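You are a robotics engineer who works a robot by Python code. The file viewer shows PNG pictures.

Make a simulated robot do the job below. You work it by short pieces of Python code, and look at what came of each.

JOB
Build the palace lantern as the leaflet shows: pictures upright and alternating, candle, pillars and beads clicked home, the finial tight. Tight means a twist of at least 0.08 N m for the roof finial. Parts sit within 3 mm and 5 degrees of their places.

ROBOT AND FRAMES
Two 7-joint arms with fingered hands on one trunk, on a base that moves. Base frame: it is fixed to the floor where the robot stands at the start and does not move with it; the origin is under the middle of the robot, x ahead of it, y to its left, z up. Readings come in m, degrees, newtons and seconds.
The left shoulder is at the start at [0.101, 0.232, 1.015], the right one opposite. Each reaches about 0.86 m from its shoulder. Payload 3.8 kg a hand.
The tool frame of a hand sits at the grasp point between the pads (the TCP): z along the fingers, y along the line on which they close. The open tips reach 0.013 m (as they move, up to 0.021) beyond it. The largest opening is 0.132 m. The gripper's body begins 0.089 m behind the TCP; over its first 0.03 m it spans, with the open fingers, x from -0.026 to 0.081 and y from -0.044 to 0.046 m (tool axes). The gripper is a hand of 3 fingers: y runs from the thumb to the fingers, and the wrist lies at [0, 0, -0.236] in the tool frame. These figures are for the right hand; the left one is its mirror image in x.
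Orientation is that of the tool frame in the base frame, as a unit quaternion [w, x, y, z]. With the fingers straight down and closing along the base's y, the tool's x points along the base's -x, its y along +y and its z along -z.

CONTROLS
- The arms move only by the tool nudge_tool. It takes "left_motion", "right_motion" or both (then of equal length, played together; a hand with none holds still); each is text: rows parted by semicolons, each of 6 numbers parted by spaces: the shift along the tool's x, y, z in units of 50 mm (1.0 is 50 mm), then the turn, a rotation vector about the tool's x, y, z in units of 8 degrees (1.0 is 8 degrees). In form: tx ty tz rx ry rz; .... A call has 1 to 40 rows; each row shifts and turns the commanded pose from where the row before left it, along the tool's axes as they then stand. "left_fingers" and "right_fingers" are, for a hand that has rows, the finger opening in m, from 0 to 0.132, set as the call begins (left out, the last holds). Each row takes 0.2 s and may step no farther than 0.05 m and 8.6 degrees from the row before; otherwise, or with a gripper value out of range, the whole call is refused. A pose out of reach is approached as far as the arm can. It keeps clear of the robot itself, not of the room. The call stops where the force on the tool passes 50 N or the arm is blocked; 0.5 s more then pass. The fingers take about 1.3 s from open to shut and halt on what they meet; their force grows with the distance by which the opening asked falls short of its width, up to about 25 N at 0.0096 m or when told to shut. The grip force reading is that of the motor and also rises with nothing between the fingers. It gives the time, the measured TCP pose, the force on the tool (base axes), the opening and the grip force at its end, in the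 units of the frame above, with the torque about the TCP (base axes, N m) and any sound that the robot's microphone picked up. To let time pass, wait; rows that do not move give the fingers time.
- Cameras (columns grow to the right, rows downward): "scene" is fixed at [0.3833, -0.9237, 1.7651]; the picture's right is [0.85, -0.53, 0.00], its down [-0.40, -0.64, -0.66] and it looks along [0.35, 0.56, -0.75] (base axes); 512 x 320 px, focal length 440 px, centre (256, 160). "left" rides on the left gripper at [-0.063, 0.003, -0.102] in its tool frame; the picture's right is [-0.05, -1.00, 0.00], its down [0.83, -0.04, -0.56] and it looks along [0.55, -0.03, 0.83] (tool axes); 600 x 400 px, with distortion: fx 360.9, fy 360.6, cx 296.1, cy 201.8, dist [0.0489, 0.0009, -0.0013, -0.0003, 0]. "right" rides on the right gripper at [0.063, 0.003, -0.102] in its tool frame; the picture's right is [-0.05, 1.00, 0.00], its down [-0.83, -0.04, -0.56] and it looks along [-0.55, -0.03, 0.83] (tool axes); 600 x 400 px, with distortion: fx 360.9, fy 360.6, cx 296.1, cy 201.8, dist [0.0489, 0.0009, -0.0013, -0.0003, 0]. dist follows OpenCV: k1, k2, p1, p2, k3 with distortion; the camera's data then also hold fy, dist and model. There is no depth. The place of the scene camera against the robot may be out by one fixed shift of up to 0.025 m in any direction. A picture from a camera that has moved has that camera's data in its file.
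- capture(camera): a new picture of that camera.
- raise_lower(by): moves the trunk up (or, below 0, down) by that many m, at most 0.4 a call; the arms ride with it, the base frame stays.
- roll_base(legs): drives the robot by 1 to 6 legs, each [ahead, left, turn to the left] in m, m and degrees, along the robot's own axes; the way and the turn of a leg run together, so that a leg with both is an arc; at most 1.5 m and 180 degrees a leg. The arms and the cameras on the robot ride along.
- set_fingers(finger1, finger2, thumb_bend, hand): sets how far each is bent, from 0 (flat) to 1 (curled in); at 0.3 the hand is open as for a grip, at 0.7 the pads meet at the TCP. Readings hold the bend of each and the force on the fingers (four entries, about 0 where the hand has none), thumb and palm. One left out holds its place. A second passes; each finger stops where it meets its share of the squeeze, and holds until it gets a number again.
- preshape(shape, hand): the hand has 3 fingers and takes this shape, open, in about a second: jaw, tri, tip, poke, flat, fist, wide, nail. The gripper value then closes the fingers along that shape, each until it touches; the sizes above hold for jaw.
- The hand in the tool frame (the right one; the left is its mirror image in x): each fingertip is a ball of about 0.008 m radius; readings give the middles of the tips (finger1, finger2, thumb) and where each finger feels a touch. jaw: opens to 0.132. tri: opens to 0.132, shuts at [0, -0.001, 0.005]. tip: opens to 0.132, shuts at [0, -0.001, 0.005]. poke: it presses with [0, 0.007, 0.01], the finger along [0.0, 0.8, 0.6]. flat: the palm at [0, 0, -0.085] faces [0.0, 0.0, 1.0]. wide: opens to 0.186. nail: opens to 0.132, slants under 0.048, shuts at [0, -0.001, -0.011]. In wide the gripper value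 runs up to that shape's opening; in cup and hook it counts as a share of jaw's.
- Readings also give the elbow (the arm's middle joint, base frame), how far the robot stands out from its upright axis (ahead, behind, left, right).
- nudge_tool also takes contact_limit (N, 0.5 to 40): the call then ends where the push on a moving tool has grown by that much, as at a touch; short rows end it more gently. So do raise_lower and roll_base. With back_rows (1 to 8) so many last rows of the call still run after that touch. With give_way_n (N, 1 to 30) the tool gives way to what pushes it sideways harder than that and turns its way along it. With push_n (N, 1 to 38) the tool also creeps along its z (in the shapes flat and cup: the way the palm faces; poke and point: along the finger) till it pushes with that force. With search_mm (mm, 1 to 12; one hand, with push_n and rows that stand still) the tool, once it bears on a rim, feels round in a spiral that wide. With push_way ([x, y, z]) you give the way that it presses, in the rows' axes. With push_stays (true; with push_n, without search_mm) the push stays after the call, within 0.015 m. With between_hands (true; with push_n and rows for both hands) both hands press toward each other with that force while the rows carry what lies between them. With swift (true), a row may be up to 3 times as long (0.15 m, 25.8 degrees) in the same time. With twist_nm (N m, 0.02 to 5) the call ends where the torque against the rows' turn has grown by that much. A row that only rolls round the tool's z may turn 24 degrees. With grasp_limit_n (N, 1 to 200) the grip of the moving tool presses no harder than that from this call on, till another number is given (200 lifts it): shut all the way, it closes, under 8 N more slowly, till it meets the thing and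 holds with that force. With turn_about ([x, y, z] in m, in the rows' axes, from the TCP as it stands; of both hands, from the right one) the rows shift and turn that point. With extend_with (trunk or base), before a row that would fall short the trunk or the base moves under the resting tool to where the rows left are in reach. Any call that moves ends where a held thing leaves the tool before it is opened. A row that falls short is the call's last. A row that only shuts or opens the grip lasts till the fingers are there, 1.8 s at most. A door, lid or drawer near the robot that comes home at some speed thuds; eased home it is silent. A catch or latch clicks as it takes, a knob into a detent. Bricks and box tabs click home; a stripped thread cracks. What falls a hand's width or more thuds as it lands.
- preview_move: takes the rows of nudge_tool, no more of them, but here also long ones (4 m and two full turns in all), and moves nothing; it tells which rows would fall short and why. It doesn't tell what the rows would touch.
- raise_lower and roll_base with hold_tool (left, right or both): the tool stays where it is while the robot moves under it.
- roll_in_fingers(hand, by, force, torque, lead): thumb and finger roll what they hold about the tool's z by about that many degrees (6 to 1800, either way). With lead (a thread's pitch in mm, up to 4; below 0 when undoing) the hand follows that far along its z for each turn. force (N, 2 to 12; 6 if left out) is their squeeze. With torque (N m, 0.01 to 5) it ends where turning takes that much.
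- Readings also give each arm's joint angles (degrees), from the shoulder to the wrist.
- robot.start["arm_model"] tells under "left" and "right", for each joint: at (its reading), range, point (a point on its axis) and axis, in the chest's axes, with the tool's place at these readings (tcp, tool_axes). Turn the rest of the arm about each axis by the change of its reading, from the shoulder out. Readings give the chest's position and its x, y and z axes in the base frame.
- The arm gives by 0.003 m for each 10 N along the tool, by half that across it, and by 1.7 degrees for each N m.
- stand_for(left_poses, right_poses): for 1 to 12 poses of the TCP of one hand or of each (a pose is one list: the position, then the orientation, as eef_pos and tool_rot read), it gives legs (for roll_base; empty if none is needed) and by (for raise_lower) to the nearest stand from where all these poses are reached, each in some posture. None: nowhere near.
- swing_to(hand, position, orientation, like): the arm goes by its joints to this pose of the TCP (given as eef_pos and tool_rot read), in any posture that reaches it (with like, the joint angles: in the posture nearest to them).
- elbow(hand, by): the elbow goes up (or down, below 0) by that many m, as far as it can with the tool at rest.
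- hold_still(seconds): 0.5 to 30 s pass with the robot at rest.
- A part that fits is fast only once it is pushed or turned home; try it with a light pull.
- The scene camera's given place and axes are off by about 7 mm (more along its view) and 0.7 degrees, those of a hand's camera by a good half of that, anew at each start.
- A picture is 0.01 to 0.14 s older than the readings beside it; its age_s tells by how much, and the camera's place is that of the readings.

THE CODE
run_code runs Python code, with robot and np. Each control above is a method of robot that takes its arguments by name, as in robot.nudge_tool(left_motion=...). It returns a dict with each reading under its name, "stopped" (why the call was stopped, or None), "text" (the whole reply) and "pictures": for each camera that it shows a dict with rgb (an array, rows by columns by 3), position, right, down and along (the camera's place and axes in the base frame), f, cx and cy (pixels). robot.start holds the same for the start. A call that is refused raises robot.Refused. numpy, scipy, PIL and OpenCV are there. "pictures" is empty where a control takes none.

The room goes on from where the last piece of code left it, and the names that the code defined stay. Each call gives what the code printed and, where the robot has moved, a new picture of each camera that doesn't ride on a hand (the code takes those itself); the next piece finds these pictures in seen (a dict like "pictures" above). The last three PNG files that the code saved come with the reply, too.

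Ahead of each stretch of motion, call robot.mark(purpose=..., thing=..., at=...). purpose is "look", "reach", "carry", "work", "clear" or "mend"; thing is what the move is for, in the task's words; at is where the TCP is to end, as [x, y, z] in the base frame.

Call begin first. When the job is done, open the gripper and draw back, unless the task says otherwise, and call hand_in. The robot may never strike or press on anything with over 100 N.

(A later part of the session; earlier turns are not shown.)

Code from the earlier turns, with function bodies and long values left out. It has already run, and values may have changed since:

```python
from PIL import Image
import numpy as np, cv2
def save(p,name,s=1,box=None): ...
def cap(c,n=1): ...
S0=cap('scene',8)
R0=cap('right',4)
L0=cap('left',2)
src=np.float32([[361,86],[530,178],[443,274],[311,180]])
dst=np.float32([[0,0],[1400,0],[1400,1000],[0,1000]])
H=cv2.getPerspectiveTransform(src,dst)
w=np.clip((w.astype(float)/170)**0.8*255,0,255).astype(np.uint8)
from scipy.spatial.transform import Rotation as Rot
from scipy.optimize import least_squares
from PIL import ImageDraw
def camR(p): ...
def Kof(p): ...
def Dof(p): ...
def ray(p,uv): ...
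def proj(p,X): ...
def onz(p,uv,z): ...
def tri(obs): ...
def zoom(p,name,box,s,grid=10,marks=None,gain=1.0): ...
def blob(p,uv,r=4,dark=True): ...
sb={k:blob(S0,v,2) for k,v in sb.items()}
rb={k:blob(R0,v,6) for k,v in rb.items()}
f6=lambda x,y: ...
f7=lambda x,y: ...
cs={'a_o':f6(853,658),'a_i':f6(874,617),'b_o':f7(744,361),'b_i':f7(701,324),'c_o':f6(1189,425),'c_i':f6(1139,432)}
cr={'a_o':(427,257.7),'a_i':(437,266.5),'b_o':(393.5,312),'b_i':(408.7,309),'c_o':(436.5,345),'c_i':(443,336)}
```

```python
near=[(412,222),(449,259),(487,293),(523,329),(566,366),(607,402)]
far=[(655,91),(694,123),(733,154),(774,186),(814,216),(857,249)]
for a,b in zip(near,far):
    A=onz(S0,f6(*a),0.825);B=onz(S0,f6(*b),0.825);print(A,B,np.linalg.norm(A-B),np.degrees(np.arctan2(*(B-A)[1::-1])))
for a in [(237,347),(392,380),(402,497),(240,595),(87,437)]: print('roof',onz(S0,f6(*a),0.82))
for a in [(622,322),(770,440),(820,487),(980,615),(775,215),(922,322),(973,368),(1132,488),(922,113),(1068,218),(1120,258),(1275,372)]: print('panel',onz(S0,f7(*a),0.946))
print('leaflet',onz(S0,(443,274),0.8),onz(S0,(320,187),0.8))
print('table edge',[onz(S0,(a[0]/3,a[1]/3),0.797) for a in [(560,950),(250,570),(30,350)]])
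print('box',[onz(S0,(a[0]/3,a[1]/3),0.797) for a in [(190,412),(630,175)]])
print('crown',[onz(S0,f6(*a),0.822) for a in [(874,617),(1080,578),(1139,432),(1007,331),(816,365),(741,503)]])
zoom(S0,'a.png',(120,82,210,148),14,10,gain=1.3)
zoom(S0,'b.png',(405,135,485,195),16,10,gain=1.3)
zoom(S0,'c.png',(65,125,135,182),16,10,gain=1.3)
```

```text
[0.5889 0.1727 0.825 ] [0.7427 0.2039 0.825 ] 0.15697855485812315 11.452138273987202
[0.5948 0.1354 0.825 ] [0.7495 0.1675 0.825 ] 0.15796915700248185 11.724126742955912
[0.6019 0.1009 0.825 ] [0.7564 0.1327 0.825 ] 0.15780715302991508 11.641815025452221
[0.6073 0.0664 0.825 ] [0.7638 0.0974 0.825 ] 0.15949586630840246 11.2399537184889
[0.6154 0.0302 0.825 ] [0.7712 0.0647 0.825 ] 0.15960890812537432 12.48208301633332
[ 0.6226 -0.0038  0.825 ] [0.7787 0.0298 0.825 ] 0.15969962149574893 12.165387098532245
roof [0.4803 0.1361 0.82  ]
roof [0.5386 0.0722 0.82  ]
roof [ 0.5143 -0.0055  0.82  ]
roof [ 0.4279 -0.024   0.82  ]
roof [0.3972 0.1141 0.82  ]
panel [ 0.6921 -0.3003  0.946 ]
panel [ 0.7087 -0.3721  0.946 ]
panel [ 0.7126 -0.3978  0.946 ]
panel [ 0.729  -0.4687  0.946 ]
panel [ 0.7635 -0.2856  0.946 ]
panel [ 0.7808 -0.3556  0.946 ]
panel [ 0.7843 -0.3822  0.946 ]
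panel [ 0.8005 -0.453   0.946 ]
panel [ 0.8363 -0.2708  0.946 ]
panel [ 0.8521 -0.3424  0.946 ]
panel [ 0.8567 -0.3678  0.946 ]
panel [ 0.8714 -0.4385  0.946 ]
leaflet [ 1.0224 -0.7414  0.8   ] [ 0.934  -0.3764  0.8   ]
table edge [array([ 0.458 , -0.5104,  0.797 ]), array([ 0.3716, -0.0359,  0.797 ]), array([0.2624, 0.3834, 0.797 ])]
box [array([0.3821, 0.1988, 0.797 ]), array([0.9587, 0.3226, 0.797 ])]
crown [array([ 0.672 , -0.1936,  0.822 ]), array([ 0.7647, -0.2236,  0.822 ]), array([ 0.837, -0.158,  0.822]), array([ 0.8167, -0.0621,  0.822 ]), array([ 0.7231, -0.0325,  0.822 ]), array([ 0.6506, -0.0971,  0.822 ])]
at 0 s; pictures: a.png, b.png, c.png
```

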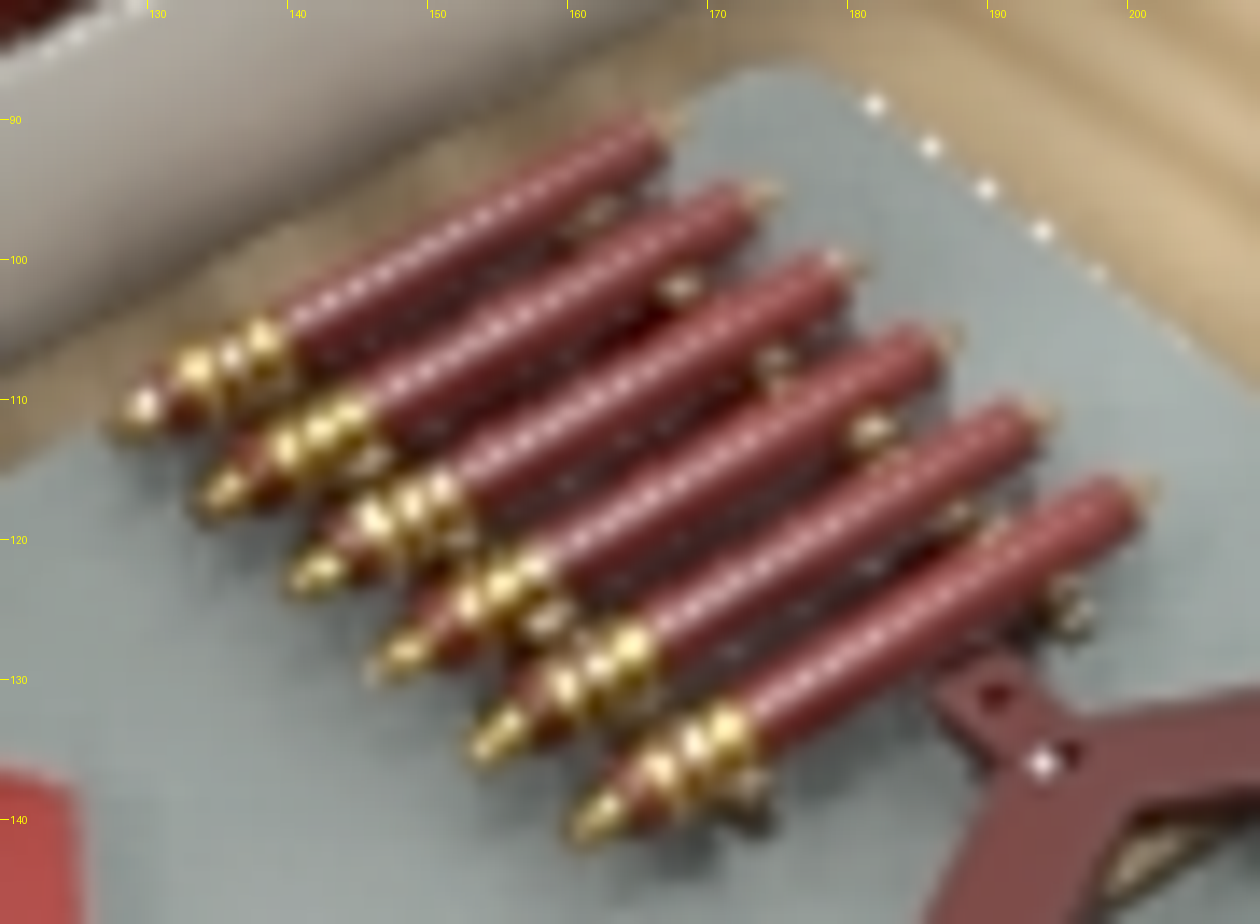

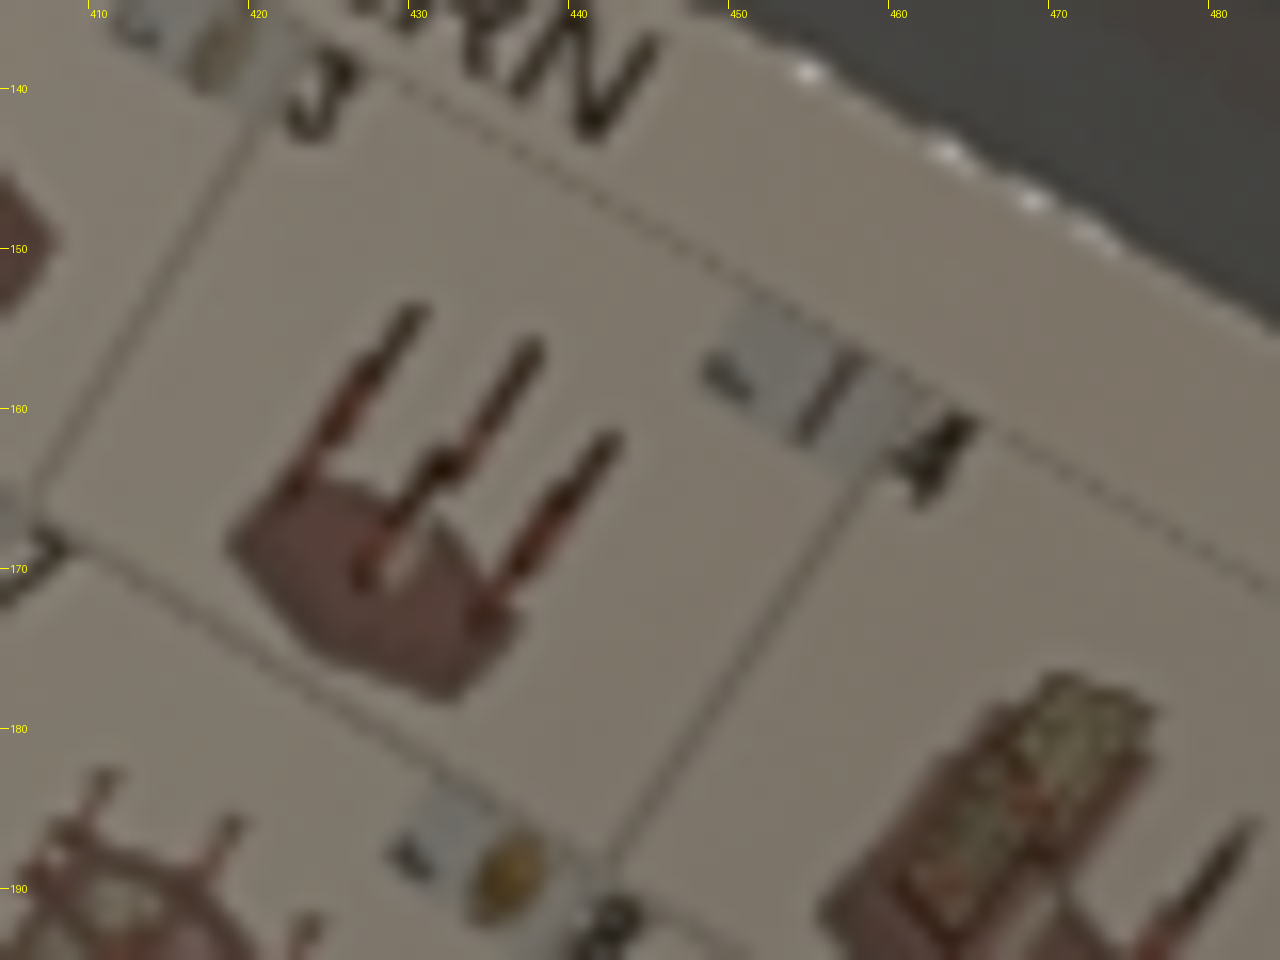

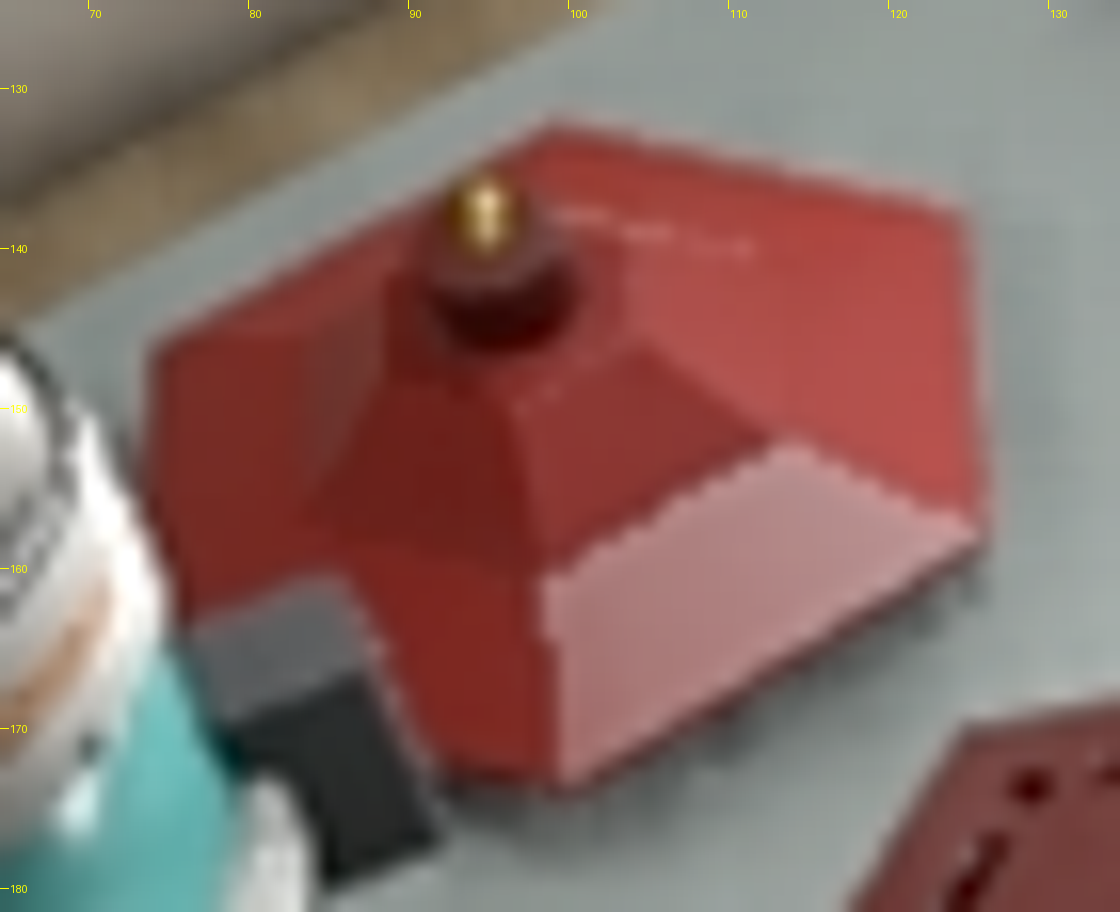

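```python
AM=robot.start['arm_model']
def q2R(q): return Rot.from_quat([q[1],q[2],q[3],q[0]]).as_matrix()
def R2q(R):
    q=Rot.from_matrix(R).as_quat(); return [float(q[3]),float(q[0]),float(q[1]),float(q[2])]
def Rz(a): return Rot.from_euler('z',a,degrees=True).as_matrix()
def Ry(a): return Rot.from_euler('y',a,degrees=True).as_matrix()
def Rx(a): return Rot.from_euler('x',a,degrees=True).as_matrix()
DOWN=np.diag([-1.,1,-1])
def fk(h,q,chest):
    m=AM[h]; R=np.eye(3); t=np.zeros(3); pts=[]
    for i in range(7):
        p=np.array(m['point'][i]); a=np.array(m['axis'][i]); a=a/np.linalg.norm(a)
        pts.append(R@p+t)
        Ri=Rot.from_rotvec(a*np.radians(q[i]-m['at'][i])).as_matrix()
        t=R@(p-Ri@p)+t; R=R@Ri
    cp,cR=chest
    return cp+cR@(R@np.array(m['tcp'])+t), cR@R@np.array(m['tool_axes']).T, [cp+cR@p for p in pts]
def chest_of(r): return np.array(r['chest position']),np.array(r['chest axes']).T
st=robot.start
for h in ('left','right'):
    p,R,pts=fk(h,st[h+'_joint angles'],chest_of(st)); print(p,R.round(2).tolist(),np.array(pts))
TH=12.
def W(u,v,z): return Rz(TH)@np.array([u,v,z])
def UV(p): return Rz(-TH)@np.array(p)
def pose(p,R): return [float(x) for x in p]+R2q(R)
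print('knees',onz(L0,(220,105),0.45),onz(L0,(245,80),0.03),onz(L0,(310,82),0.03))
print('toys',[onz(L0,a,0.02) for a in [(149,67),(160,113),(165,225),(178,183)]])
print('rails',[onz(R0,a,0.0) for a in [(125,150),(445,22)]],[onz(R0,a,0.3) for a in [(168,102),(445,22)]])
rp=[pose(W(0.761,-0.575,0.95),Rz(TH+90)@DOWN),pose(W(0.761,-0.475,1.05),Rz(TH+90)@DOWN),pose(W(0.438,-0.59,0.85),Rz(TH)@DOWN),pose(W(0.467,-0.284,1.06),Rz(TH)@DOWN),pose(W(0.385,-0.284,1.1),Rz(TH+90)@DOWN)]
lp=[pose(W(0.72,0.046,0.825),Rz(TH+180)@DOWN),pose(W(0.72,-0.133,0.825),Rz(TH+180)@DOWN)]
print(robot.stand_for(left_poses=lp,right_poses=rp))
```

```text
[ 0.3694 -0.0467  1.0689] [[-1.0, 0.0, -0.0], [0.0, 1.0, 0.0], [0.0, 0.0, -1.0]] [[ 0.073   0.1743  0.9914]
 [ 0.1017  0.2323  1.0155]
 [ 0.189   0.2357  1.057 ]
 [ 0.3878  0.2173  1.1663]
 [ 0.4002  0.1338  1.2192]
 [ 0.3695 -0.0468  1.3053]
 [ 0.3695 -0.0468  1.2502]]
[ 0.3627 -0.3766  1.1003] [[-1.0, 0.0, -0.0], [0.0, 1.0, -0.0], [0.0, -0.0, -1.0]] [[ 0.073  -0.1735  0.9914]
 [ 0.0889 -0.2406  0.9886]
 [ 0.0934 -0.3189  1.0453]
 [ 0.1271 -0.49    1.1915]
 [ 0.2048 -0.4692  1.2505]
 [ 0.3628 -0.3765  1.3366]
 [ 0.3628 -0.3765  1.2816]]
knees [0.1798 0.0937 0.45  ] [0.1153 0.0932 0.03  ] [ 0.1202 -0.1071  0.03  ]
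toys [array([0.1328, 0.3823, 0.02  ]), array([-0.0094,  0.3731,  0.02  ]), array([-0.4716,  0.4259,  0.02  ]), array([-0.2733,  0.3501,  0.02  ])]
rails [array([ 0.8438, -1.0237,  0.    ]), array([0.4849, 0.0556, 0.    ])] [array([ 0.583 , -0.7127,  0.3   ]), array([ 0.439 , -0.0516,  0.3   ])]
{'stopped': None, 'text': 'legs: [[0.225, -0.15, 0.0], [0.0, 0.0, 15.0]]\nby: 0.0', 'legs': [[0.225, -0.15, 0.0], [0.0, 0.0, 15.0]], 'by': 0.0, 'pictures': {}}
at 0 s; pictures: scene
```

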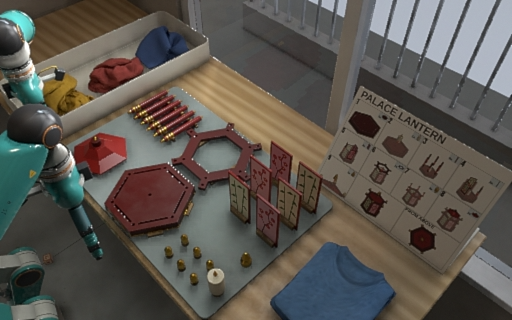

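```python
robot.mark(purpose='reach',thing='candle',at=[0.551,-0.487,0.86])
r=robot.raise_lower(by=0.15,hold_tool='both')
print(r['text'])
```

```text
time_s: 2.9
left_eef_pos: [0.3687, -0.0481, 1.066]
left_tool_rot: [-0.002, 0.0, 1.0, 0.0]
left_contact_force: [-0.1, 0.2, -0.9]
left_wrist_torque: [-0.03, 0.03, -0.02]
left_opening: 0.132
left_grasp_force: 0.0
left_shape: jaw
left_bend: [0.3, 0.3, 0.3]
left_finger forces: [0.0, 0.1, 0.0, 0.0, 0.1, 0.1]
left_fingertips: [[-0.0121, 0.0736, 0.0045], [0.012, 0.0744, 0.0045], [-0.0003, -0.0743, 0.0037]]
left_joint angles: [116.6, 32.9, -66.1, 100.2, -73.7, 97.4, 4.7]
left_elbow: [0.3649, 0.2489, 1.2575]
right_eef_pos: [0.3617, -0.3772, 1.0984]
right_tool_rot: [0.0, 0.0, 1.0, 0.0]
right_contact_force: [1.3, 0.4, 0.9]
right_wrist_torque: [0.0, 0.01, -0.04]
right_opening: 0.1319
right_grasp_force: 0.2
right_shape: jaw
right_bend: [0.3, 0.3, 0.3]
right_finger forces: [0.1, 0.0, 0.1, 0.0, 0.0, 0.0]
right_fingertips: [[0.0116, 0.0738, 0.005], [-0.0119, 0.0742, 0.0056], [0.0004, -0.0745, 0.0039]]
right_joint angles: [12.7, 126.4, 13.5, 110.6, 126.7, -85.6, -61.8]
right_elbow: [0.0852, -0.4941, 1.3405]
trunk travel left (down, up): [-0.45, 0.032]
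robot x, y, heading: [0.0005, -0.0004, -0.1]
stands out: [0.456, 0.28, 0.318, 0.577]
chest position: [0.0086, -0.001, 1.1547]
chest axes: [[0.9648, 0.0, -0.2628], [0.0, 1.0, 0.0], [0.2628, 0.0, 0.9648]]
at 3 s; pictures: scene
```

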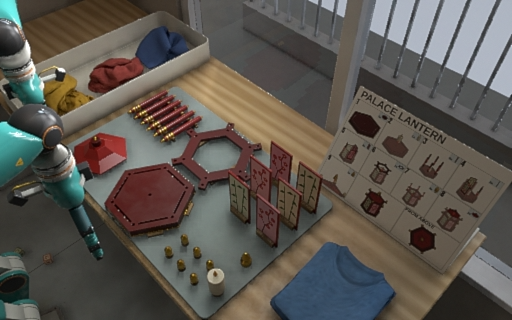

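```python
last=r
L1=cap('left',2); save(L1,'a.png',2)
CH0=chest_of(last)
def chest_at(u,v,hd=TH):
    return W(u,v,0)+Rz(hd)@CH0[0], Rz(hd)@CH0[1]
def ik(h,p,R,chest,q0,wq=0.002):
    m=AM[h]; lo,hi=np.array(m['range']).T; lo=lo+1;hi=hi-1
    q0=np.clip(np.array(q0,float),lo+.01,hi-.01)
    def f(q):
        a,Ra,_=fk(h,q,chest)
        return np.r_[(a-p)*100,Rot.from_matrix(Ra@R.T).as_rotvec()*30,(q-q0)*wq]
    s=least_squares(f,q0,bounds=(lo,hi),max_nfev=60)
    e=f(s.x); return s.x,np.linalg.norm(e[:3])*10,np.degrees(np.linalg.norm(e[3:6])/30)
def HOR(phi,tilt=0):
    # left hand, camera up, fingers pointing at heading phi (table frame), tilted down by tilt
    return Rz(TH+phi)@Ry(-90+tilt)@DOWN
Cuv=np.array([0.467,-0.284])
def hole_uv(a,R=0.095): return Cuv+R*np.array([np.cos(np.radians(a)),np.sin(np.radians(a))])
for (u,v) in [(0.14,-0.28),(0.18,-0.28),(0.18,-0.22)]:
    ch=chest_at(u,v); print('stand',u,v,'shoulder',UV(fk('left',last['left_joint angles'],ch)[2][1]))
    q=last['left_joint angles']
    for pv in (0.046,-0.133):
        q1,e,ea=ik('left',W(0.73,pv,0.825),Rz(TH)@DOWN,ch,q); print(' pick',q1.round(0),round(e,1),round(ea,1),UV(fk('left',q1,ch)[2][3]))
    for a,phi in [(274,-70),(-26,-70),(214,-80),(34,-70),(154,-80),(94,-70)]:
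        q2,e,ea=ik('left',W(*hole_uv(a),0.945),HOR(phi),ch,q1); P=fk('left',q2,ch)[2]; print(' ins',a,q2.round(0),round(e,1),round(ea,1),UV(P[3]),UV(P[5]))
    q=last['right_joint angles']
    for pv,z in [(-0.575,0.935),(-0.475,0.935),(-0.575,1.09)]:
        q1,e,ea=ik('right',W(0.761,pv,z),Rz(TH+90)@DOWN,ch,q); print(' panel',q1.round(0),round(e,1),round(ea,1),UV(fk('right',q1,ch)[2][3]))
```

```text
stand 0.14 -0.28 shoulder [ 0.1929 -0.0468  1.1719]
 pick [ 85.  58. -78.  65. -88.  76. -65.] 0.0 0.0 [0.456  0.1419 1.1327]
 pick [ 92.  41. -80.  65. -91.  77. -46.] 0.0 0.0 [0.5009 0.0479 1.126 ]
 ins 274 [  30.   36.  -51.  130. -151.   16.  -85.] 0.0 0.0 [0.2845 0.1155 0.8852] [ 0.3928 -0.1567  0.9451]
 ins -26 [  38.   46.  -47.  120.  -90.    8. -133.] 0.1 0.0 [0.3245 0.1566 0.936 ] [ 0.4715 -0.1036  0.9452]
 ins 214 [  29.   52.  -59.  139. -142.    6.  -92.] 0.0 0.0 [0.2772 0.1863 0.9386] [ 0.3472 -0.1044  0.9451]
 ins 34 [  14.   31.  -11.  121.  -80.   44. -151.] 0.0 0.0 [0.2061 0.1194 0.8679] [ 0.4649 -0.0088  0.9451]
 ins 154 [  -7.   31.  -11.  139.  -78.   52. -158.] 0.0 0.0 [0.0811 0.1257 0.8841] [ 0.3406 -0.0096  0.9451]
 ins 94 [  -4.   27.    0.  133.  -77.   55. -155.] 0.0 0.0 [0.1006 0.1088 0.869 ] [0.3795 0.0329 0.9451]
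 panel [ -65.  146.   72.   78.  113.  -64. -153.] 68.4 9.4 [ 0.3924 -0.7181  1.2568]
 panel [ -65.  146.   77.   89.  108.  -61. -141.] 98.9 13.3 [ 0.3925 -0.717   1.2591]
 panel [ -62.  146.   90.   69.  109.  -87. -154.] 61.7 9.3 [ 0.3897 -0.7118  1.2754]
stand 0.18 -0.28 shoulder [ 0.2329 -0.0468  1.1719]
 pick [ 84.  65. -79.  79. -89.  74. -58.] 0.0 0.0 [0.4721 0.1731 1.1432]
 pick [ 91.  46. -81.  79. -92.  77. -37.] 0.0 0.0 [0.5306 0.0786 1.1309]
 ins 274 [  25.   36.  -53.  135. -163.   18.  -79.] 0.0 0.0 [0.2973 0.1185 0.8776] [ 0.3928 -0.1567  0.9451]
 ins -26 [  36.   49.  -52.  127. -142.    5.  -83.] 0.0 0.0 [0.3528 0.1708 0.942 ] [ 0.4715 -0.1036  0.9451]
 ins 214 [  11.   43.  -48.  143. -114.   20. -131.] 0.3 0.0 [0.2202 0.1613 0.8939] [ 0.3474 -0.1044  0.9447]
 ins 34 [   8.   33.  -12.  128.  -81.   42. -151.] 0.0 0.0 [0.2105 0.1303 0.8724] [ 0.4649 -0.0088  0.9452]
 ins 154 [ -18.   10.   -2.  143.  -85.   75. -160.] 2.1 0.3 [0.0532 0.0143 0.8694] [ 0.3422 -0.0092  0.9423]
 ins 94 [ -11.   26.    1.  138.  -77.   56. -158.] 0.0 0.0 [0.096  0.1013 0.8794] [0.3796 0.0329 0.9451]
 panel [ -65.  146.   72.   81.  112.  -67. -151.] 44.6 6.3 [ 0.4324 -0.7181  1.257 ]
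 panel [ -65.  146.   77.   92.  108.  -63. -138.] 77.1 10.5 [ 0.4325 -0.7169  1.2594]
 panel [ -61.  146.   90.   71.  110.  -90. -152.] 38.9 5.8 [ 0.4288 -0.7109  1.2786]
stand 0.18 -0.22 shoulder [0.2329 0.0132 1.1719]
 pick [ 86.  60. -79.  81. -90.  75. -50.] 0.0 0.0 [0.4917 0.2088 1.1395]
 pick [ 93.  38. -81.  75. -92.  77. -34.] 0.0 0.0 [0.5453 0.0926 1.1272]
 ins 274 [  26.   22.  -55.  129. -163.   24.  -85.] 0.0 0.0 [0.2955 0.1086 0.8473] [ 0.3928 -0.1567  0.9451]
 ins -26 [  38.   37.  -52.  123. -153.   13.  -78.] 0.0 0.0 [0.3659 0.1731 0.9039] [ 0.4715 -0.1036  0.9451]
 ins 214 [  26.   37.  -63.  139. -163.   18.  -82.] 0.0 0.0 [0.297  0.1832 0.8803] [ 0.3472 -0.1044  0.9451]
 ins 34 [  35.   57.  -52.  129. -140.   -1.  -82.] 0.0 0.0 [0.3421 0.2625 0.9721] [ 0.4649 -0.0088  0.9451]
 ins 154 [  23.   60.  -62.  143. -163.   -2.  -77.] 8.2 1.2 [0.2809 0.2797 0.9647] [ 0.3468 -0.0102  0.9336]
 ins 94 [  17.   66.  -48.  141. -142.   -5.  -89.] 0.0 0.0 [0.2612 0.3028 0.9953] [0.3795 0.0329 0.9451]
 panel [ -65.  146.   68.   73.  116.  -68. -160.] 32.3 4.6 [ 0.4322 -0.6591  1.2551]
 panel [ -65.  146.   74.   85.  110.  -66. -145.] 56.0 7.8 [ 0.4324 -0.6575  1.258 ]
 panel [ -63.  146.   90.   62.  108.  -93. -161.] 27.7 4.2 [ 0.4302 -0.6524  1.2732]
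at 3 s; pictures: a.png
```

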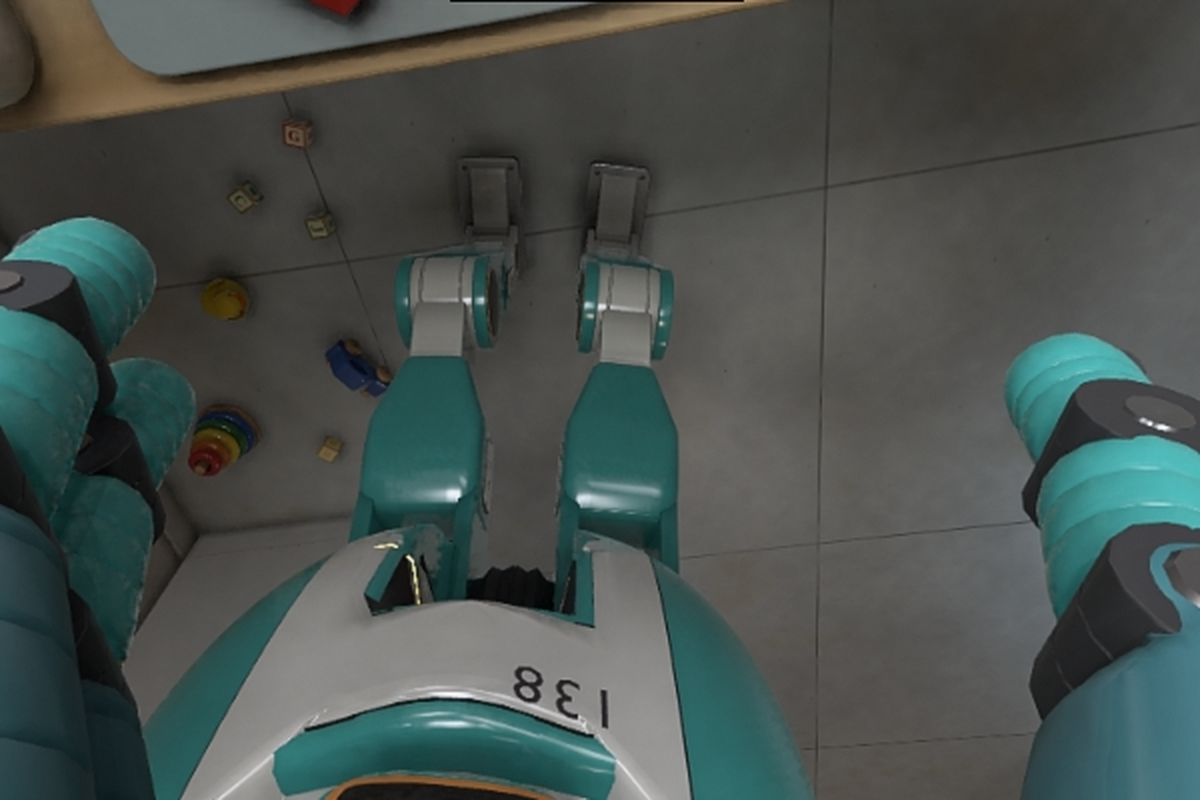

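```python
rng=np.random.default_rng(0)
def margin(h,q):
    lo,hi=np.array(AM[h]['range']).T; return np.minimum(q-lo,hi-q).min()
ch=chest_at(0.16,-0.28)
for name,p,R in [('candle',W(0.4376,-0.591,0.85),Rz(TH)@DOWN),('candle90',W(0.4376,-0.591,0.85),Rz(TH+90)@DOWN),('centre',W(0.467,-0.284,0.88),Rz(TH+90)@DOWN),('centre0',W(0.467,-0.284,0.88),Rz(TH)@DOWN),('far90',W(0.761,-0.575,0.935),Rz(TH+90)@DOWN),('far-90',W(0.761,-0.575,0.935),Rz(TH-90)@DOWN),('far90 hi',W(0.761,-0.575,1.09),Rz(TH+90)@DOWN),('far90 L',W(0.761,-0.475,0.935),Rz(TH+90)@DOWN)]:
    for q0 in ([85,58,78,65,88,-76,0],[70,40,50,80,90,-76,0]):
        q,e,ea=ik('right',p,R,ch,q0); print(name,q.round(0),round(e,1),round(ea,1),UV(fk('right',q,ch)[2][3]))
```

```text
candle [  17.   67.   -6.  142.   71. -105.  -34.] 0.0 0.0 [ 0.2509 -0.8144  1.0181]
candle [  17.   66.   -6.  142.   71. -106.  -35.] 0.0 0.0 [ 0.2501 -0.812   1.0126]
candle90 [124. -18. 139. 143. -73. -72.  79.] 0.0 0.0 [ 0.4638 -0.3112  1.1888]
candle90 [  19.   75.  -11.  142.   74.  -97. -122.] 0.0 0.0 [ 0.2572 -0.8277  1.057 ]
centre [   0.  -22.  -32.  139.  -34. -114.  171.] 97.8 21.3 [ 0.1351 -0.3888  0.8599]
centre [  74.   26.  -56.  122.   71. -112.  -78.] 0.0 0.0 [ 0.497  -0.5632  1.0134]
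centre0 [  72.   25.  -55.  122.   69. -114.   11.] 0.0 0.0 [ 0.4928 -0.5603  1.0047]
centre0 [  72.   25.  -55.  122.   69. -114.   11.] 0.0 0.0 [ 0.4928 -0.5603  1.0047]
far90 [  89.   -1.   62.   66.  -52. -114.  147.] 0.0 0.0 [ 0.513  -0.4442  1.0668]
far90 [  77.   46.  -31.   66.   62. -109. -156.] 0.0 0.0 [ 0.4894 -0.6683  1.0873]
far-90 [  75.   41.  -21.   66.   53. -114.   21.] 0.0 0.0 [ 0.4916 -0.652   1.0667]
far-90 [  75.   41.  -21.   66.   53. -114.   21.] 0.0 0.0 [ 0.4916 -0.652   1.0667]
far90 hi [ 115.    4.   83.   57.  -80. -114.  143.] 0.0 0.0 [ 0.524  -0.434   1.2101]
far90 hi [ 100.   53.  -48.   57.   80. -114. -156.] 0.0 0.0 [ 0.4995 -0.6618  1.2096]
far90 L [  91.  -11.   59.   67.  -52. -114.  157.] 0.0 0.0 [ 0.494  -0.3896  1.0667]
far90 L [  81.   37.  -35.   67.   62. -109. -145.] 0.0 0.0 [ 0.5115 -0.6163  1.0861]
at 3 s; pictures: none, as the robot has not moved
```

```python
for (u,v) in [(0.14,-0.28),(0.17,-0.30)]:
  ch=chest_at(u,v)
  for name,p,R in [('candle',W(0.4376,-0.591,0.85),Rz(TH)@DOWN),('centre',W(0.467,-0.284,0.88),Rz(TH+60)@DOWN),('far90',W(0.761,-0.575,0.935),Rz(TH+90)@DOWN),('far-90',W(0.761,-0.575,0.935),Rz(TH-90)@DOWN),('far90 hi',W(0.761,-0.575,1.09),Rz(TH+90)@DOWN),('far90 L',W(0.761,-0.475,0.935),Rz(TH+90)@DOWN),('top',W(0.467,-0.284,1.08),Rz(TH+60)@DOWN),('near top',W(0.385,-0.284,1.11),Rz(TH+90)@DOWN)]:
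    q,e,ea=ik('right',p,R,ch,[85,58,-78,65,88,-76,-30]); print(name,q.round(0),round(e,1),round(ea,1),UV(fk('right',q,ch)[2][3]))
rp=[pose(W(0.761,-0.575,0.935),Rz(TH+90)@DOWN),pose(W(0.761,-0.575,1.08),Rz(TH+90)@DOWN),pose(W(0.438,-0.59,0.85),Rz(TH)@DOWN),pose(W(0.467,-0.284,1.06),Rz(TH)@DOWN),pose(W(0.385,-0.284,1.1),Rz(TH+90)@DOWN)]
lp=[pose(W(0.73,0.046,0.825),Rz(TH)@DOWN),pose(W(0.73,-0.133,0.825),Rz(TH)@DOWN)]+[pose(W(*hole_uv(a),0.945),HOR(phi)) for a,phi in [(274,-70),(214,-70),(154,-60),(94,-60)]]
print(robot.stand_for(left_poses=lp,right_poses=rp)['text'])
print(robot.stand_for(left_poses=lp)['text'])
```

```text
candle [ 76.  97. -81. 140.  79. -67. -26.] 0.0 0.0 [ 0.2935 -0.8221  1.2098]
centre [ 98.  36. -80. 120.  84. -84. -46.] 0.0 0.0 [ 0.511  -0.5777  1.1514]
far90 [  96.   54.  -73.   58.   93.  -89. -156.] 0.0 0.0 [ 0.4778 -0.6713  1.1749]
far-90 [ 97.  55. -75.  58.  95. -88.  24.] 0.0 0.0 [ 0.4778 -0.6709  1.1792]
far90 hi [ 111.   53.  -71.   47.   95. -105. -160.] 0.0 0.0 [ 0.4804 -0.6433  1.248 ]
far90 L [  99.   45.  -74.   59.   92.  -89. -145.] 0.0 0.0 [ 0.4998 -0.6208  1.1742]
top [115.  41. -62. 114. 111. -98. -49.] 0.0 0.0 [ 0.4971 -0.5769  1.264 ]
near top [ 119.   38.  -54.  123.  119. -100.  -63.] 0.0 0.0 [ 0.4952 -0.5544  1.2814]
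candle [  19.   58.   -6.  143.   68. -114.  -33.] 5.1 0.7 [ 0.2696 -0.8091  0.9751]
centre [ 99.  32. -80. 122.  84. -84. -39.] 0.0 0.0 [ 0.5448 -0.5709  1.1489]
far90 [  94.   59.  -73.   71.   93.  -88. -147.] 0.0 0.0 [ 0.4953 -0.7122  1.1776]
far-90 [ 96.  59. -76.  71.  95. -87.  33.] 0.0 0.0 [ 0.4953 -0.7117  1.184 ]
far90 hi [ 108.   58.  -68.   62.   97. -105. -150.] 0.0 0.0 [ 0.4974 -0.6908  1.2451]
far90 L [  98.   48.  -74.   70.   93.  -89. -137.] 0.0 0.0 [ 0.5237 -0.6571  1.1759]
top [118.  38. -62. 116. 112. -97. -43.] 0.0 0.0 [ 0.529  -0.573   1.2705]
near top [122.  33. -53. 124. 119. -98. -57.] 0.0 0.0 [ 0.5243 -0.5427  1.2906]
legs: None
by: None
legs: [[0.075, 0.0, 0.0], [0.0, 0.0, -30.0]]
by: 0.0
at 3 s; pictures: scene
```

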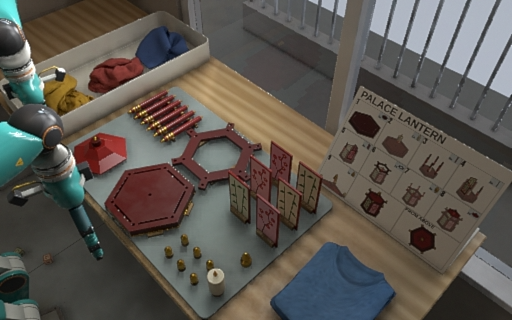

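```python
tgt=W(0.12,-0.29,0); al=Rz(-6)@tgt
robot.mark(purpose='reach',thing='candle',at=[0.551,-0.487,0.86])
last=robot.roll_base(legs=[[float(al[0]),float(al[1]),12.0]])
print(last['text'])
R1=cap('right',4); L2=cap('left',4); save(R1,'a.png',2); save(L2,'b.png',2)
```

```text
time_s: 6.4
left_eef_pos: [0.5453, -0.2328, 1.0676]
left_tool_rot: [-0.002, -0.105, 0.994, 0.0]
left_contact_force: [-0.2, -0.2, 0.2]
left_wrist_torque: [0.03, 0.02, -0.02]
left_opening: 0.132
left_grasp_force: 0.1
left_shape: jaw
left_bend: [0.3, 0.3, 0.3]
left_finger forces: [0.1, 0.0, 0.0, 0.1, 0.1, 0.1]
left_fingertips: [[-0.0121, 0.0736, 0.0045], [0.012, 0.0744, 0.0045], [-0.0003, -0.0743, 0.0037]]
left_joint angles: [116.7, 33.0, -66.0, 100.2, -73.7, 97.4, 4.7]
left_elbow: [0.4796, 0.0527, 1.259]
right_eef_pos: [0.6074, -0.5576, 1.0996]
right_tool_rot: [0.0, -0.105, 0.995, 0.0]
right_contact_force: [0.1, 0.8, 0.4]
right_wrist_torque: [0.0, 0.04, -0.03]
right_opening: 0.1319
right_grasp_force: 0.2
right_shape: jaw
right_bend: [0.3, 0.3, 0.3]
right_finger forces: [0.0, 0.0, 0.1, 0.0, 0.1, 0.1]
right_fingertips: [[0.0116, 0.0738, 0.005], [-0.0119, 0.0742, 0.0056], [0.0004, -0.0745, 0.0039]]
right_joint angles: [12.9, 126.3, 13.5, 110.7, 126.6, -85.7, -61.7]
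right_elbow: [0.3632, -0.7312, 1.3422]
trunk travel left (down, up): [-0.45, 0.032]
robot x, y, heading: [0.1747, -0.2652, 12.2]
stands out: [0.456, 0.28, 0.317, 0.577]
chest position: [0.1831, -0.2633, 1.1536]
chest axes: [[0.9434, 0.2021, -0.2629], [-0.2094, 0.9778, 0.0002], [0.2571, 0.0549, 0.9648]]
at 6 s; pictures: scene, a.png, b.png
```

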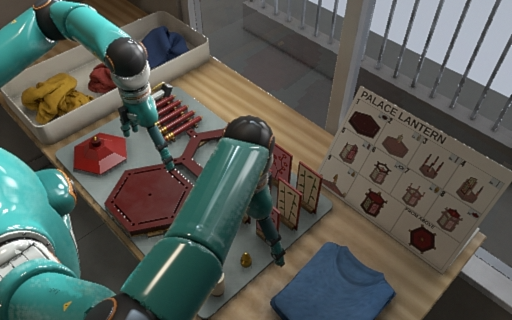

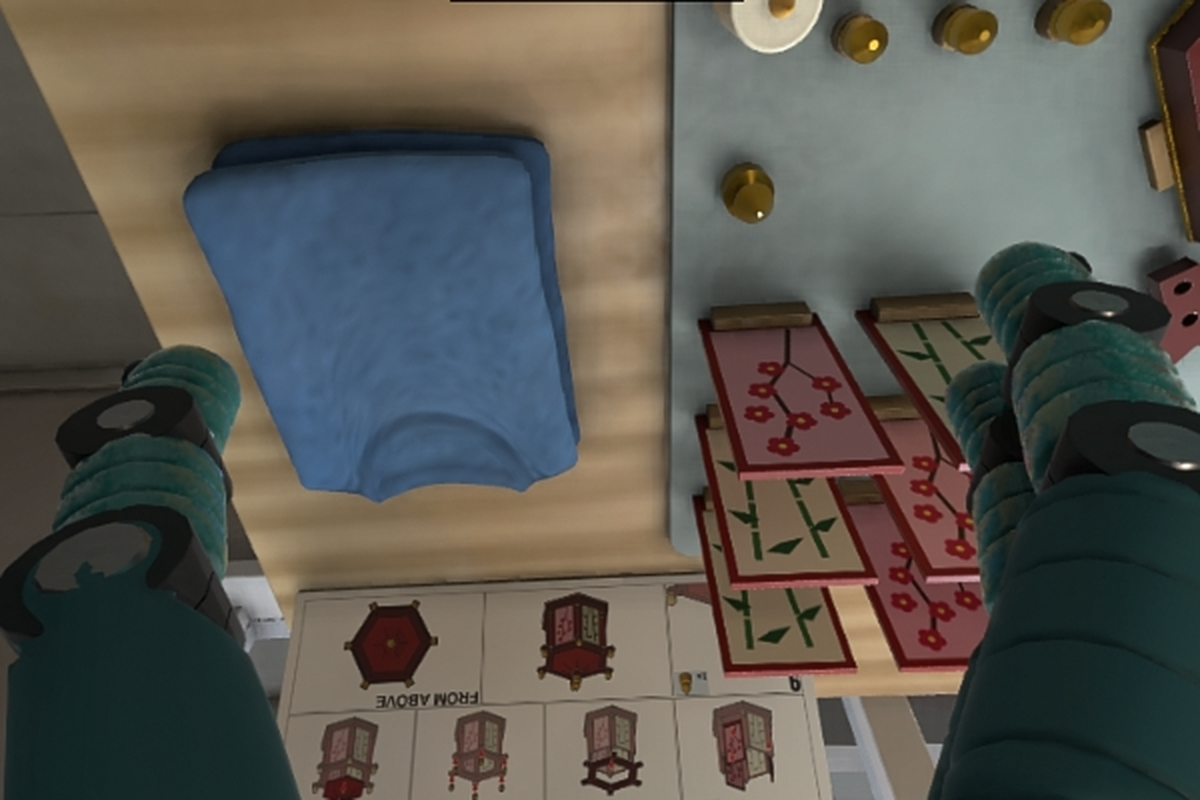

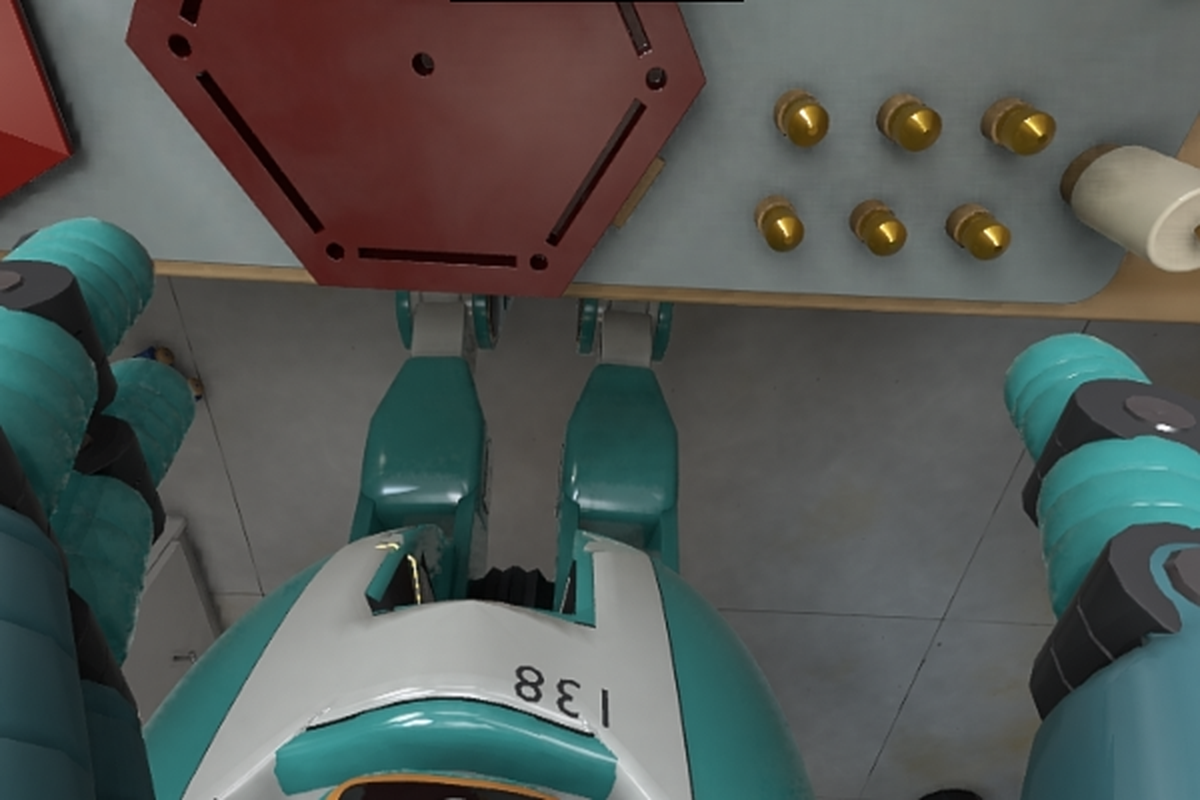

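```python
im=Image.fromarray(R1['rgb']).crop((135,280,425,400)).rotate(180).resize((1450,600),Image.BICUBIC); im.save('a.png')
print(tri([(S0,(421.5,239.5)),(R1,(195,322))]), tri([(S0,(374,203)),(R1,(288,322))]))
def tool_of(r,h): return np.array(r[h+'_eef_pos'],float),q2R(r[h+'_tool_rot'])
for p,r_,h in [(R0,st,'right'),(R1,last,'right'),(L0,st,'left'),(L1,r,'left'),(L2,last,'left')]:
    t,R=tool_of(r_,h); print(h,R.T@(p['position']-t),Rot.from_matrix(R.T@camR(p)).as_rotvec(degrees=True))
print(last['right_eef_pos'],last['right_tool_rot'],type(last['right_eef_pos']))
```

```text
(array([ 1.031 , -0.6515,  0.8334]), [5.5, 5.5]) (array([ 1.0004, -0.5104,  0.8414]), [5.0, 5.0])
right [ 0.0616  0.0035 -0.1026] [-25.7663 -27.3     90.0394]
right [ 0.0614  0.0036 -0.1034] [-25.8357 -27.2223  90.0203]
left [-0.0625  0.0009 -0.1008] [-25.9101  27.4295 -90.0398]
left [-0.063   0.0019 -0.1012] [-25.8104  27.264  -90.1165]
left [-0.0618  0.0014 -0.1009] [-25.6821  27.2183 -90.0652]
[0.6074, -0.5576, 1.0996] [0.0, -0.105, 0.995, 0.0] <class 'list'>
at 6 s; pictures: a.png
```

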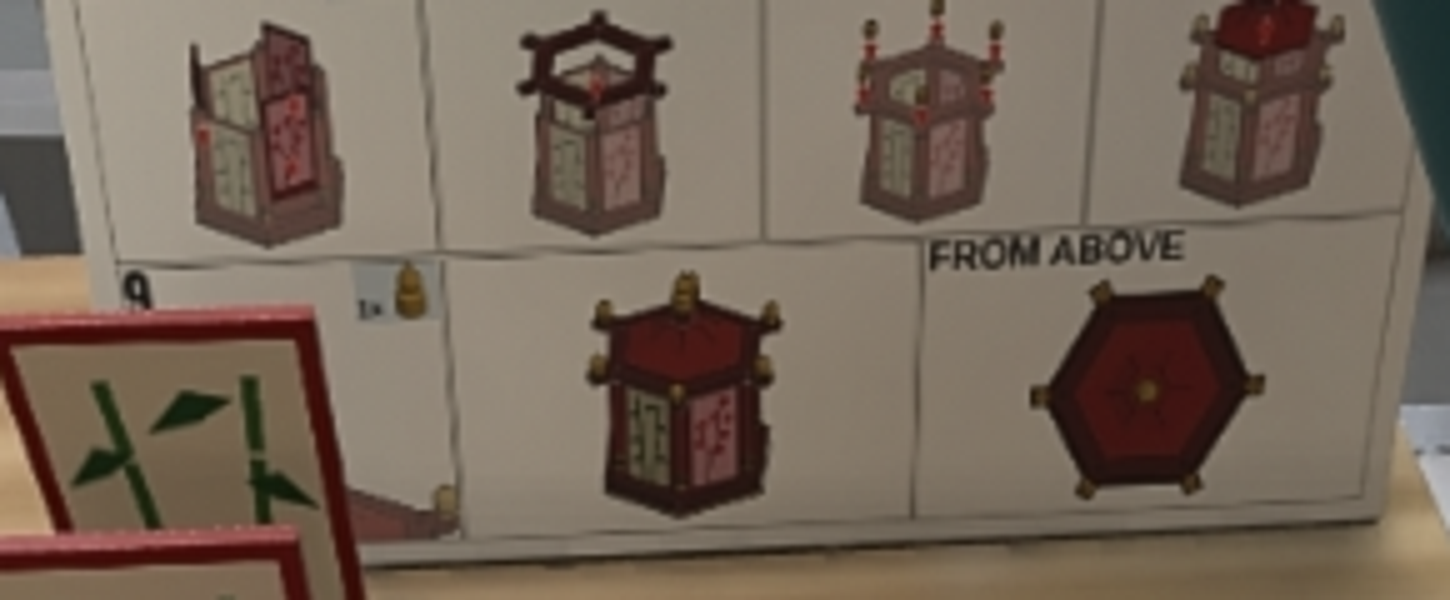

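```python
from scipy.interpolate import CubicSpline, PchipInterpolator
from scipy.spatial.transform import Slerp
LOG=[]
def cur(h): return tool_of(last,h)
def densify(p0,R0_,wps,blend=0.03,N=400):
    """polyline through waypoints (pos,R), corners rounded; returns dense poses and a cost-like arc length in rows"""
    P=[np.array(p0,float)]+[np.array(w[0],float) for w in wps]; Rs=Rot.from_matrix([R0_]+[w[1] for w in wps])
    seg=[max(np.linalg.norm(P[i+1]-P[i]),np.degrees((Rs[i].inv()*Rs[i+1]).magnitude())/8*0.045,1e-5) for i in range(len(wps))]
    s=np.r_[0,np.cumsum(seg)]; t=np.linspace(0,s[-1],N)
    pos=np.array([np.interp(t,s,np.array(P)[:,k]) for k in range(3)]).T
    q=Slerp(s,Rs)(t).as_quat()
    for i in range(1,N):
        if q[i]@q[i-1]<0:q[i]*=-1
    if len(wps)>1 and blend>0:
        k=max(1,int(blend/(s[-1]/N))); po=pos.copy(); qo=q.copy()
        for i in range(N):
            kk=min(k,i,N-1-i); pos[i]=po[i-kk:i+kk+1].mean(0); q[i]=qo[i-kk:i+kk+1].mean(0)
    Rd=Rot.from_quat(q)
    return pos,Rd
def plan(h,wps,step=0.04,rstep=7.5,n=None,blend=0.03,ease=True,start=None):
    p0,R0_=start if start is not None else cur(h)
    pos,Rd=densify(p0,R0_,wps,blend)
    c=np.maximum(np.linalg.norm(np.diff(pos,axis=0),axis=1)/step,np.degrees((Rd[:-1].inv()*Rd[1:]).magnitude())/rstep)+1e-9
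    s=np.r_[0,np.cumsum(c)]
    def weights(m):
        w=np.ones(m)
        if ease and m>=4: w[0]=0.55; w[-1]=0.35; w[-2]=0.75
        return w
    m=1
    while weights(m).sum()<s[-1]-1e-6: m+=1
    if n is not None: m=max(m,n)
    w=weights(m); t=np.r_[0,np.cumsum(w)]/w.sum()*s[-1]; t[-1]=s[-1]
    ps=np.array([np.interp(t,s,pos[:,k]) for k in range(3)]).T; Rr=Slerp(s,Rd)(t).as_matrix()
    rows=[np.r_[Rr[i].T@(ps[i+1]-ps[i])/0.05,Rot.from_matrix(Rr[i].T@Rr[i+1]).as_rotvec(degrees=True)/8] for i in range(m)]
    return rows
def txt(rows): return '; '.join(' '.join('%.4f'%x for x in r) for r in rows)
def brief(r,hs=('left','right')):
    if r.get('stopped'): print('STOPPED',r['stopped'])
    for h in hs:
        p,R=tool_of(r,h)
        print(h,'p',p,'uv',UV(p)[:2],'F',r[h+'_contact_force'],'T',r[h+'_wrist_torque'],'open',r[h+'_opening'],'g',r[h+'_grasp_force'],'q',np.round(r[h+'_joint angles']).astype(int),'elb',UV(r[h+'_elbow']).round(3))
    known=('time_s','left_','right_','trunk travel','robot x','stands out','chest ')
    ex=[l for l in r['text'].split('\n') if not l.startswith(known)]
    if ex: print('  >>',' | '.join(ex))
def both(left,right,**kw):
    out={}
    ws={'left':left,'right':right}
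    for h,w in ws.items():
        if w: out[h]=plan(h,w,**kw)
    n=max(len(v) for v in out.values()); kw=dict(kw); kw['n']=n
    return {h+'_motion':txt(plan(h,ws[h],**kw)) for h in out},n
def preview(left=None,right=None,**kw):
    a,n=both(left,right,**kw); print(n,'rows:',robot.preview_move(**a)['text'])
def nudge(show=True,**kw):
    global last
    last=robot.nudge_tool(**kw); LOG.append((kw,{k:v for k,v in last.items() if k!='pictures'}))
    if show: brief(last,[h for h in ('left','right') if h+'_motion' in kw])
    return last
def go(left=None,right=None,opts={},**kw):
    a,n=both(left,right,**kw); a.update(opts); r=nudge(**a)
    for h,w in (('left',left),('right',right)):
        if w:
            p,R=cur(h); print('  ',n,'rows; err mm',((p-np.array(w[-1][0]))*1000).round(1),'deg',Rot.from_matrix(R@w[-1][1].T).as_rotvec(degrees=True).round(1))
    return r
look=[([0.86,-0.56,1.075],Rz(4)@Ry(-36)@DOWN)]
preview(right=look)
```

```text
8 rows: every row is in reach
right fingertips at the last pose, as now bent (base frame): [[0.848, -0.486, 1.064], [0.867, -0.485, 1.078], [0.868, -0.634, 1.072]]
at 6 s; pictures: scene
```

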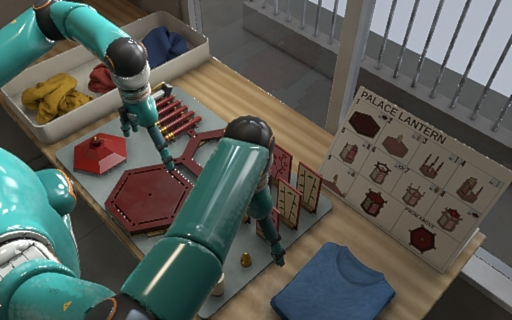

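```python
robot.mark(purpose='look',thing='leaflet',at=[0.86,-0.56,1.075])
go(right=look)
R2=cap('right',6)
Image.fromarray(R2['rgb']).rotate(180).resize((1500,1000),Image.BICUBIC).save('a.png')
```

```text
right p [ 0.8594 -0.5582  1.0766] uv [ 0.7246 -0.7247] F [-0.4, 0.1, 0.8] T [-0.05, 0.0, -0.01] open 0.1319 g 0.1 q [-29 138  33  86 112 -41 -59] elb [ 0.301 -0.749  1.337]
  >> right joints allow a turn about the tool's z of: [240.0, -110.0]
   8 rows; err mm [-0.6  1.8  1.6] deg [0.2 0.1 0.3]
at 9 s; pictures: scene, a.png
```

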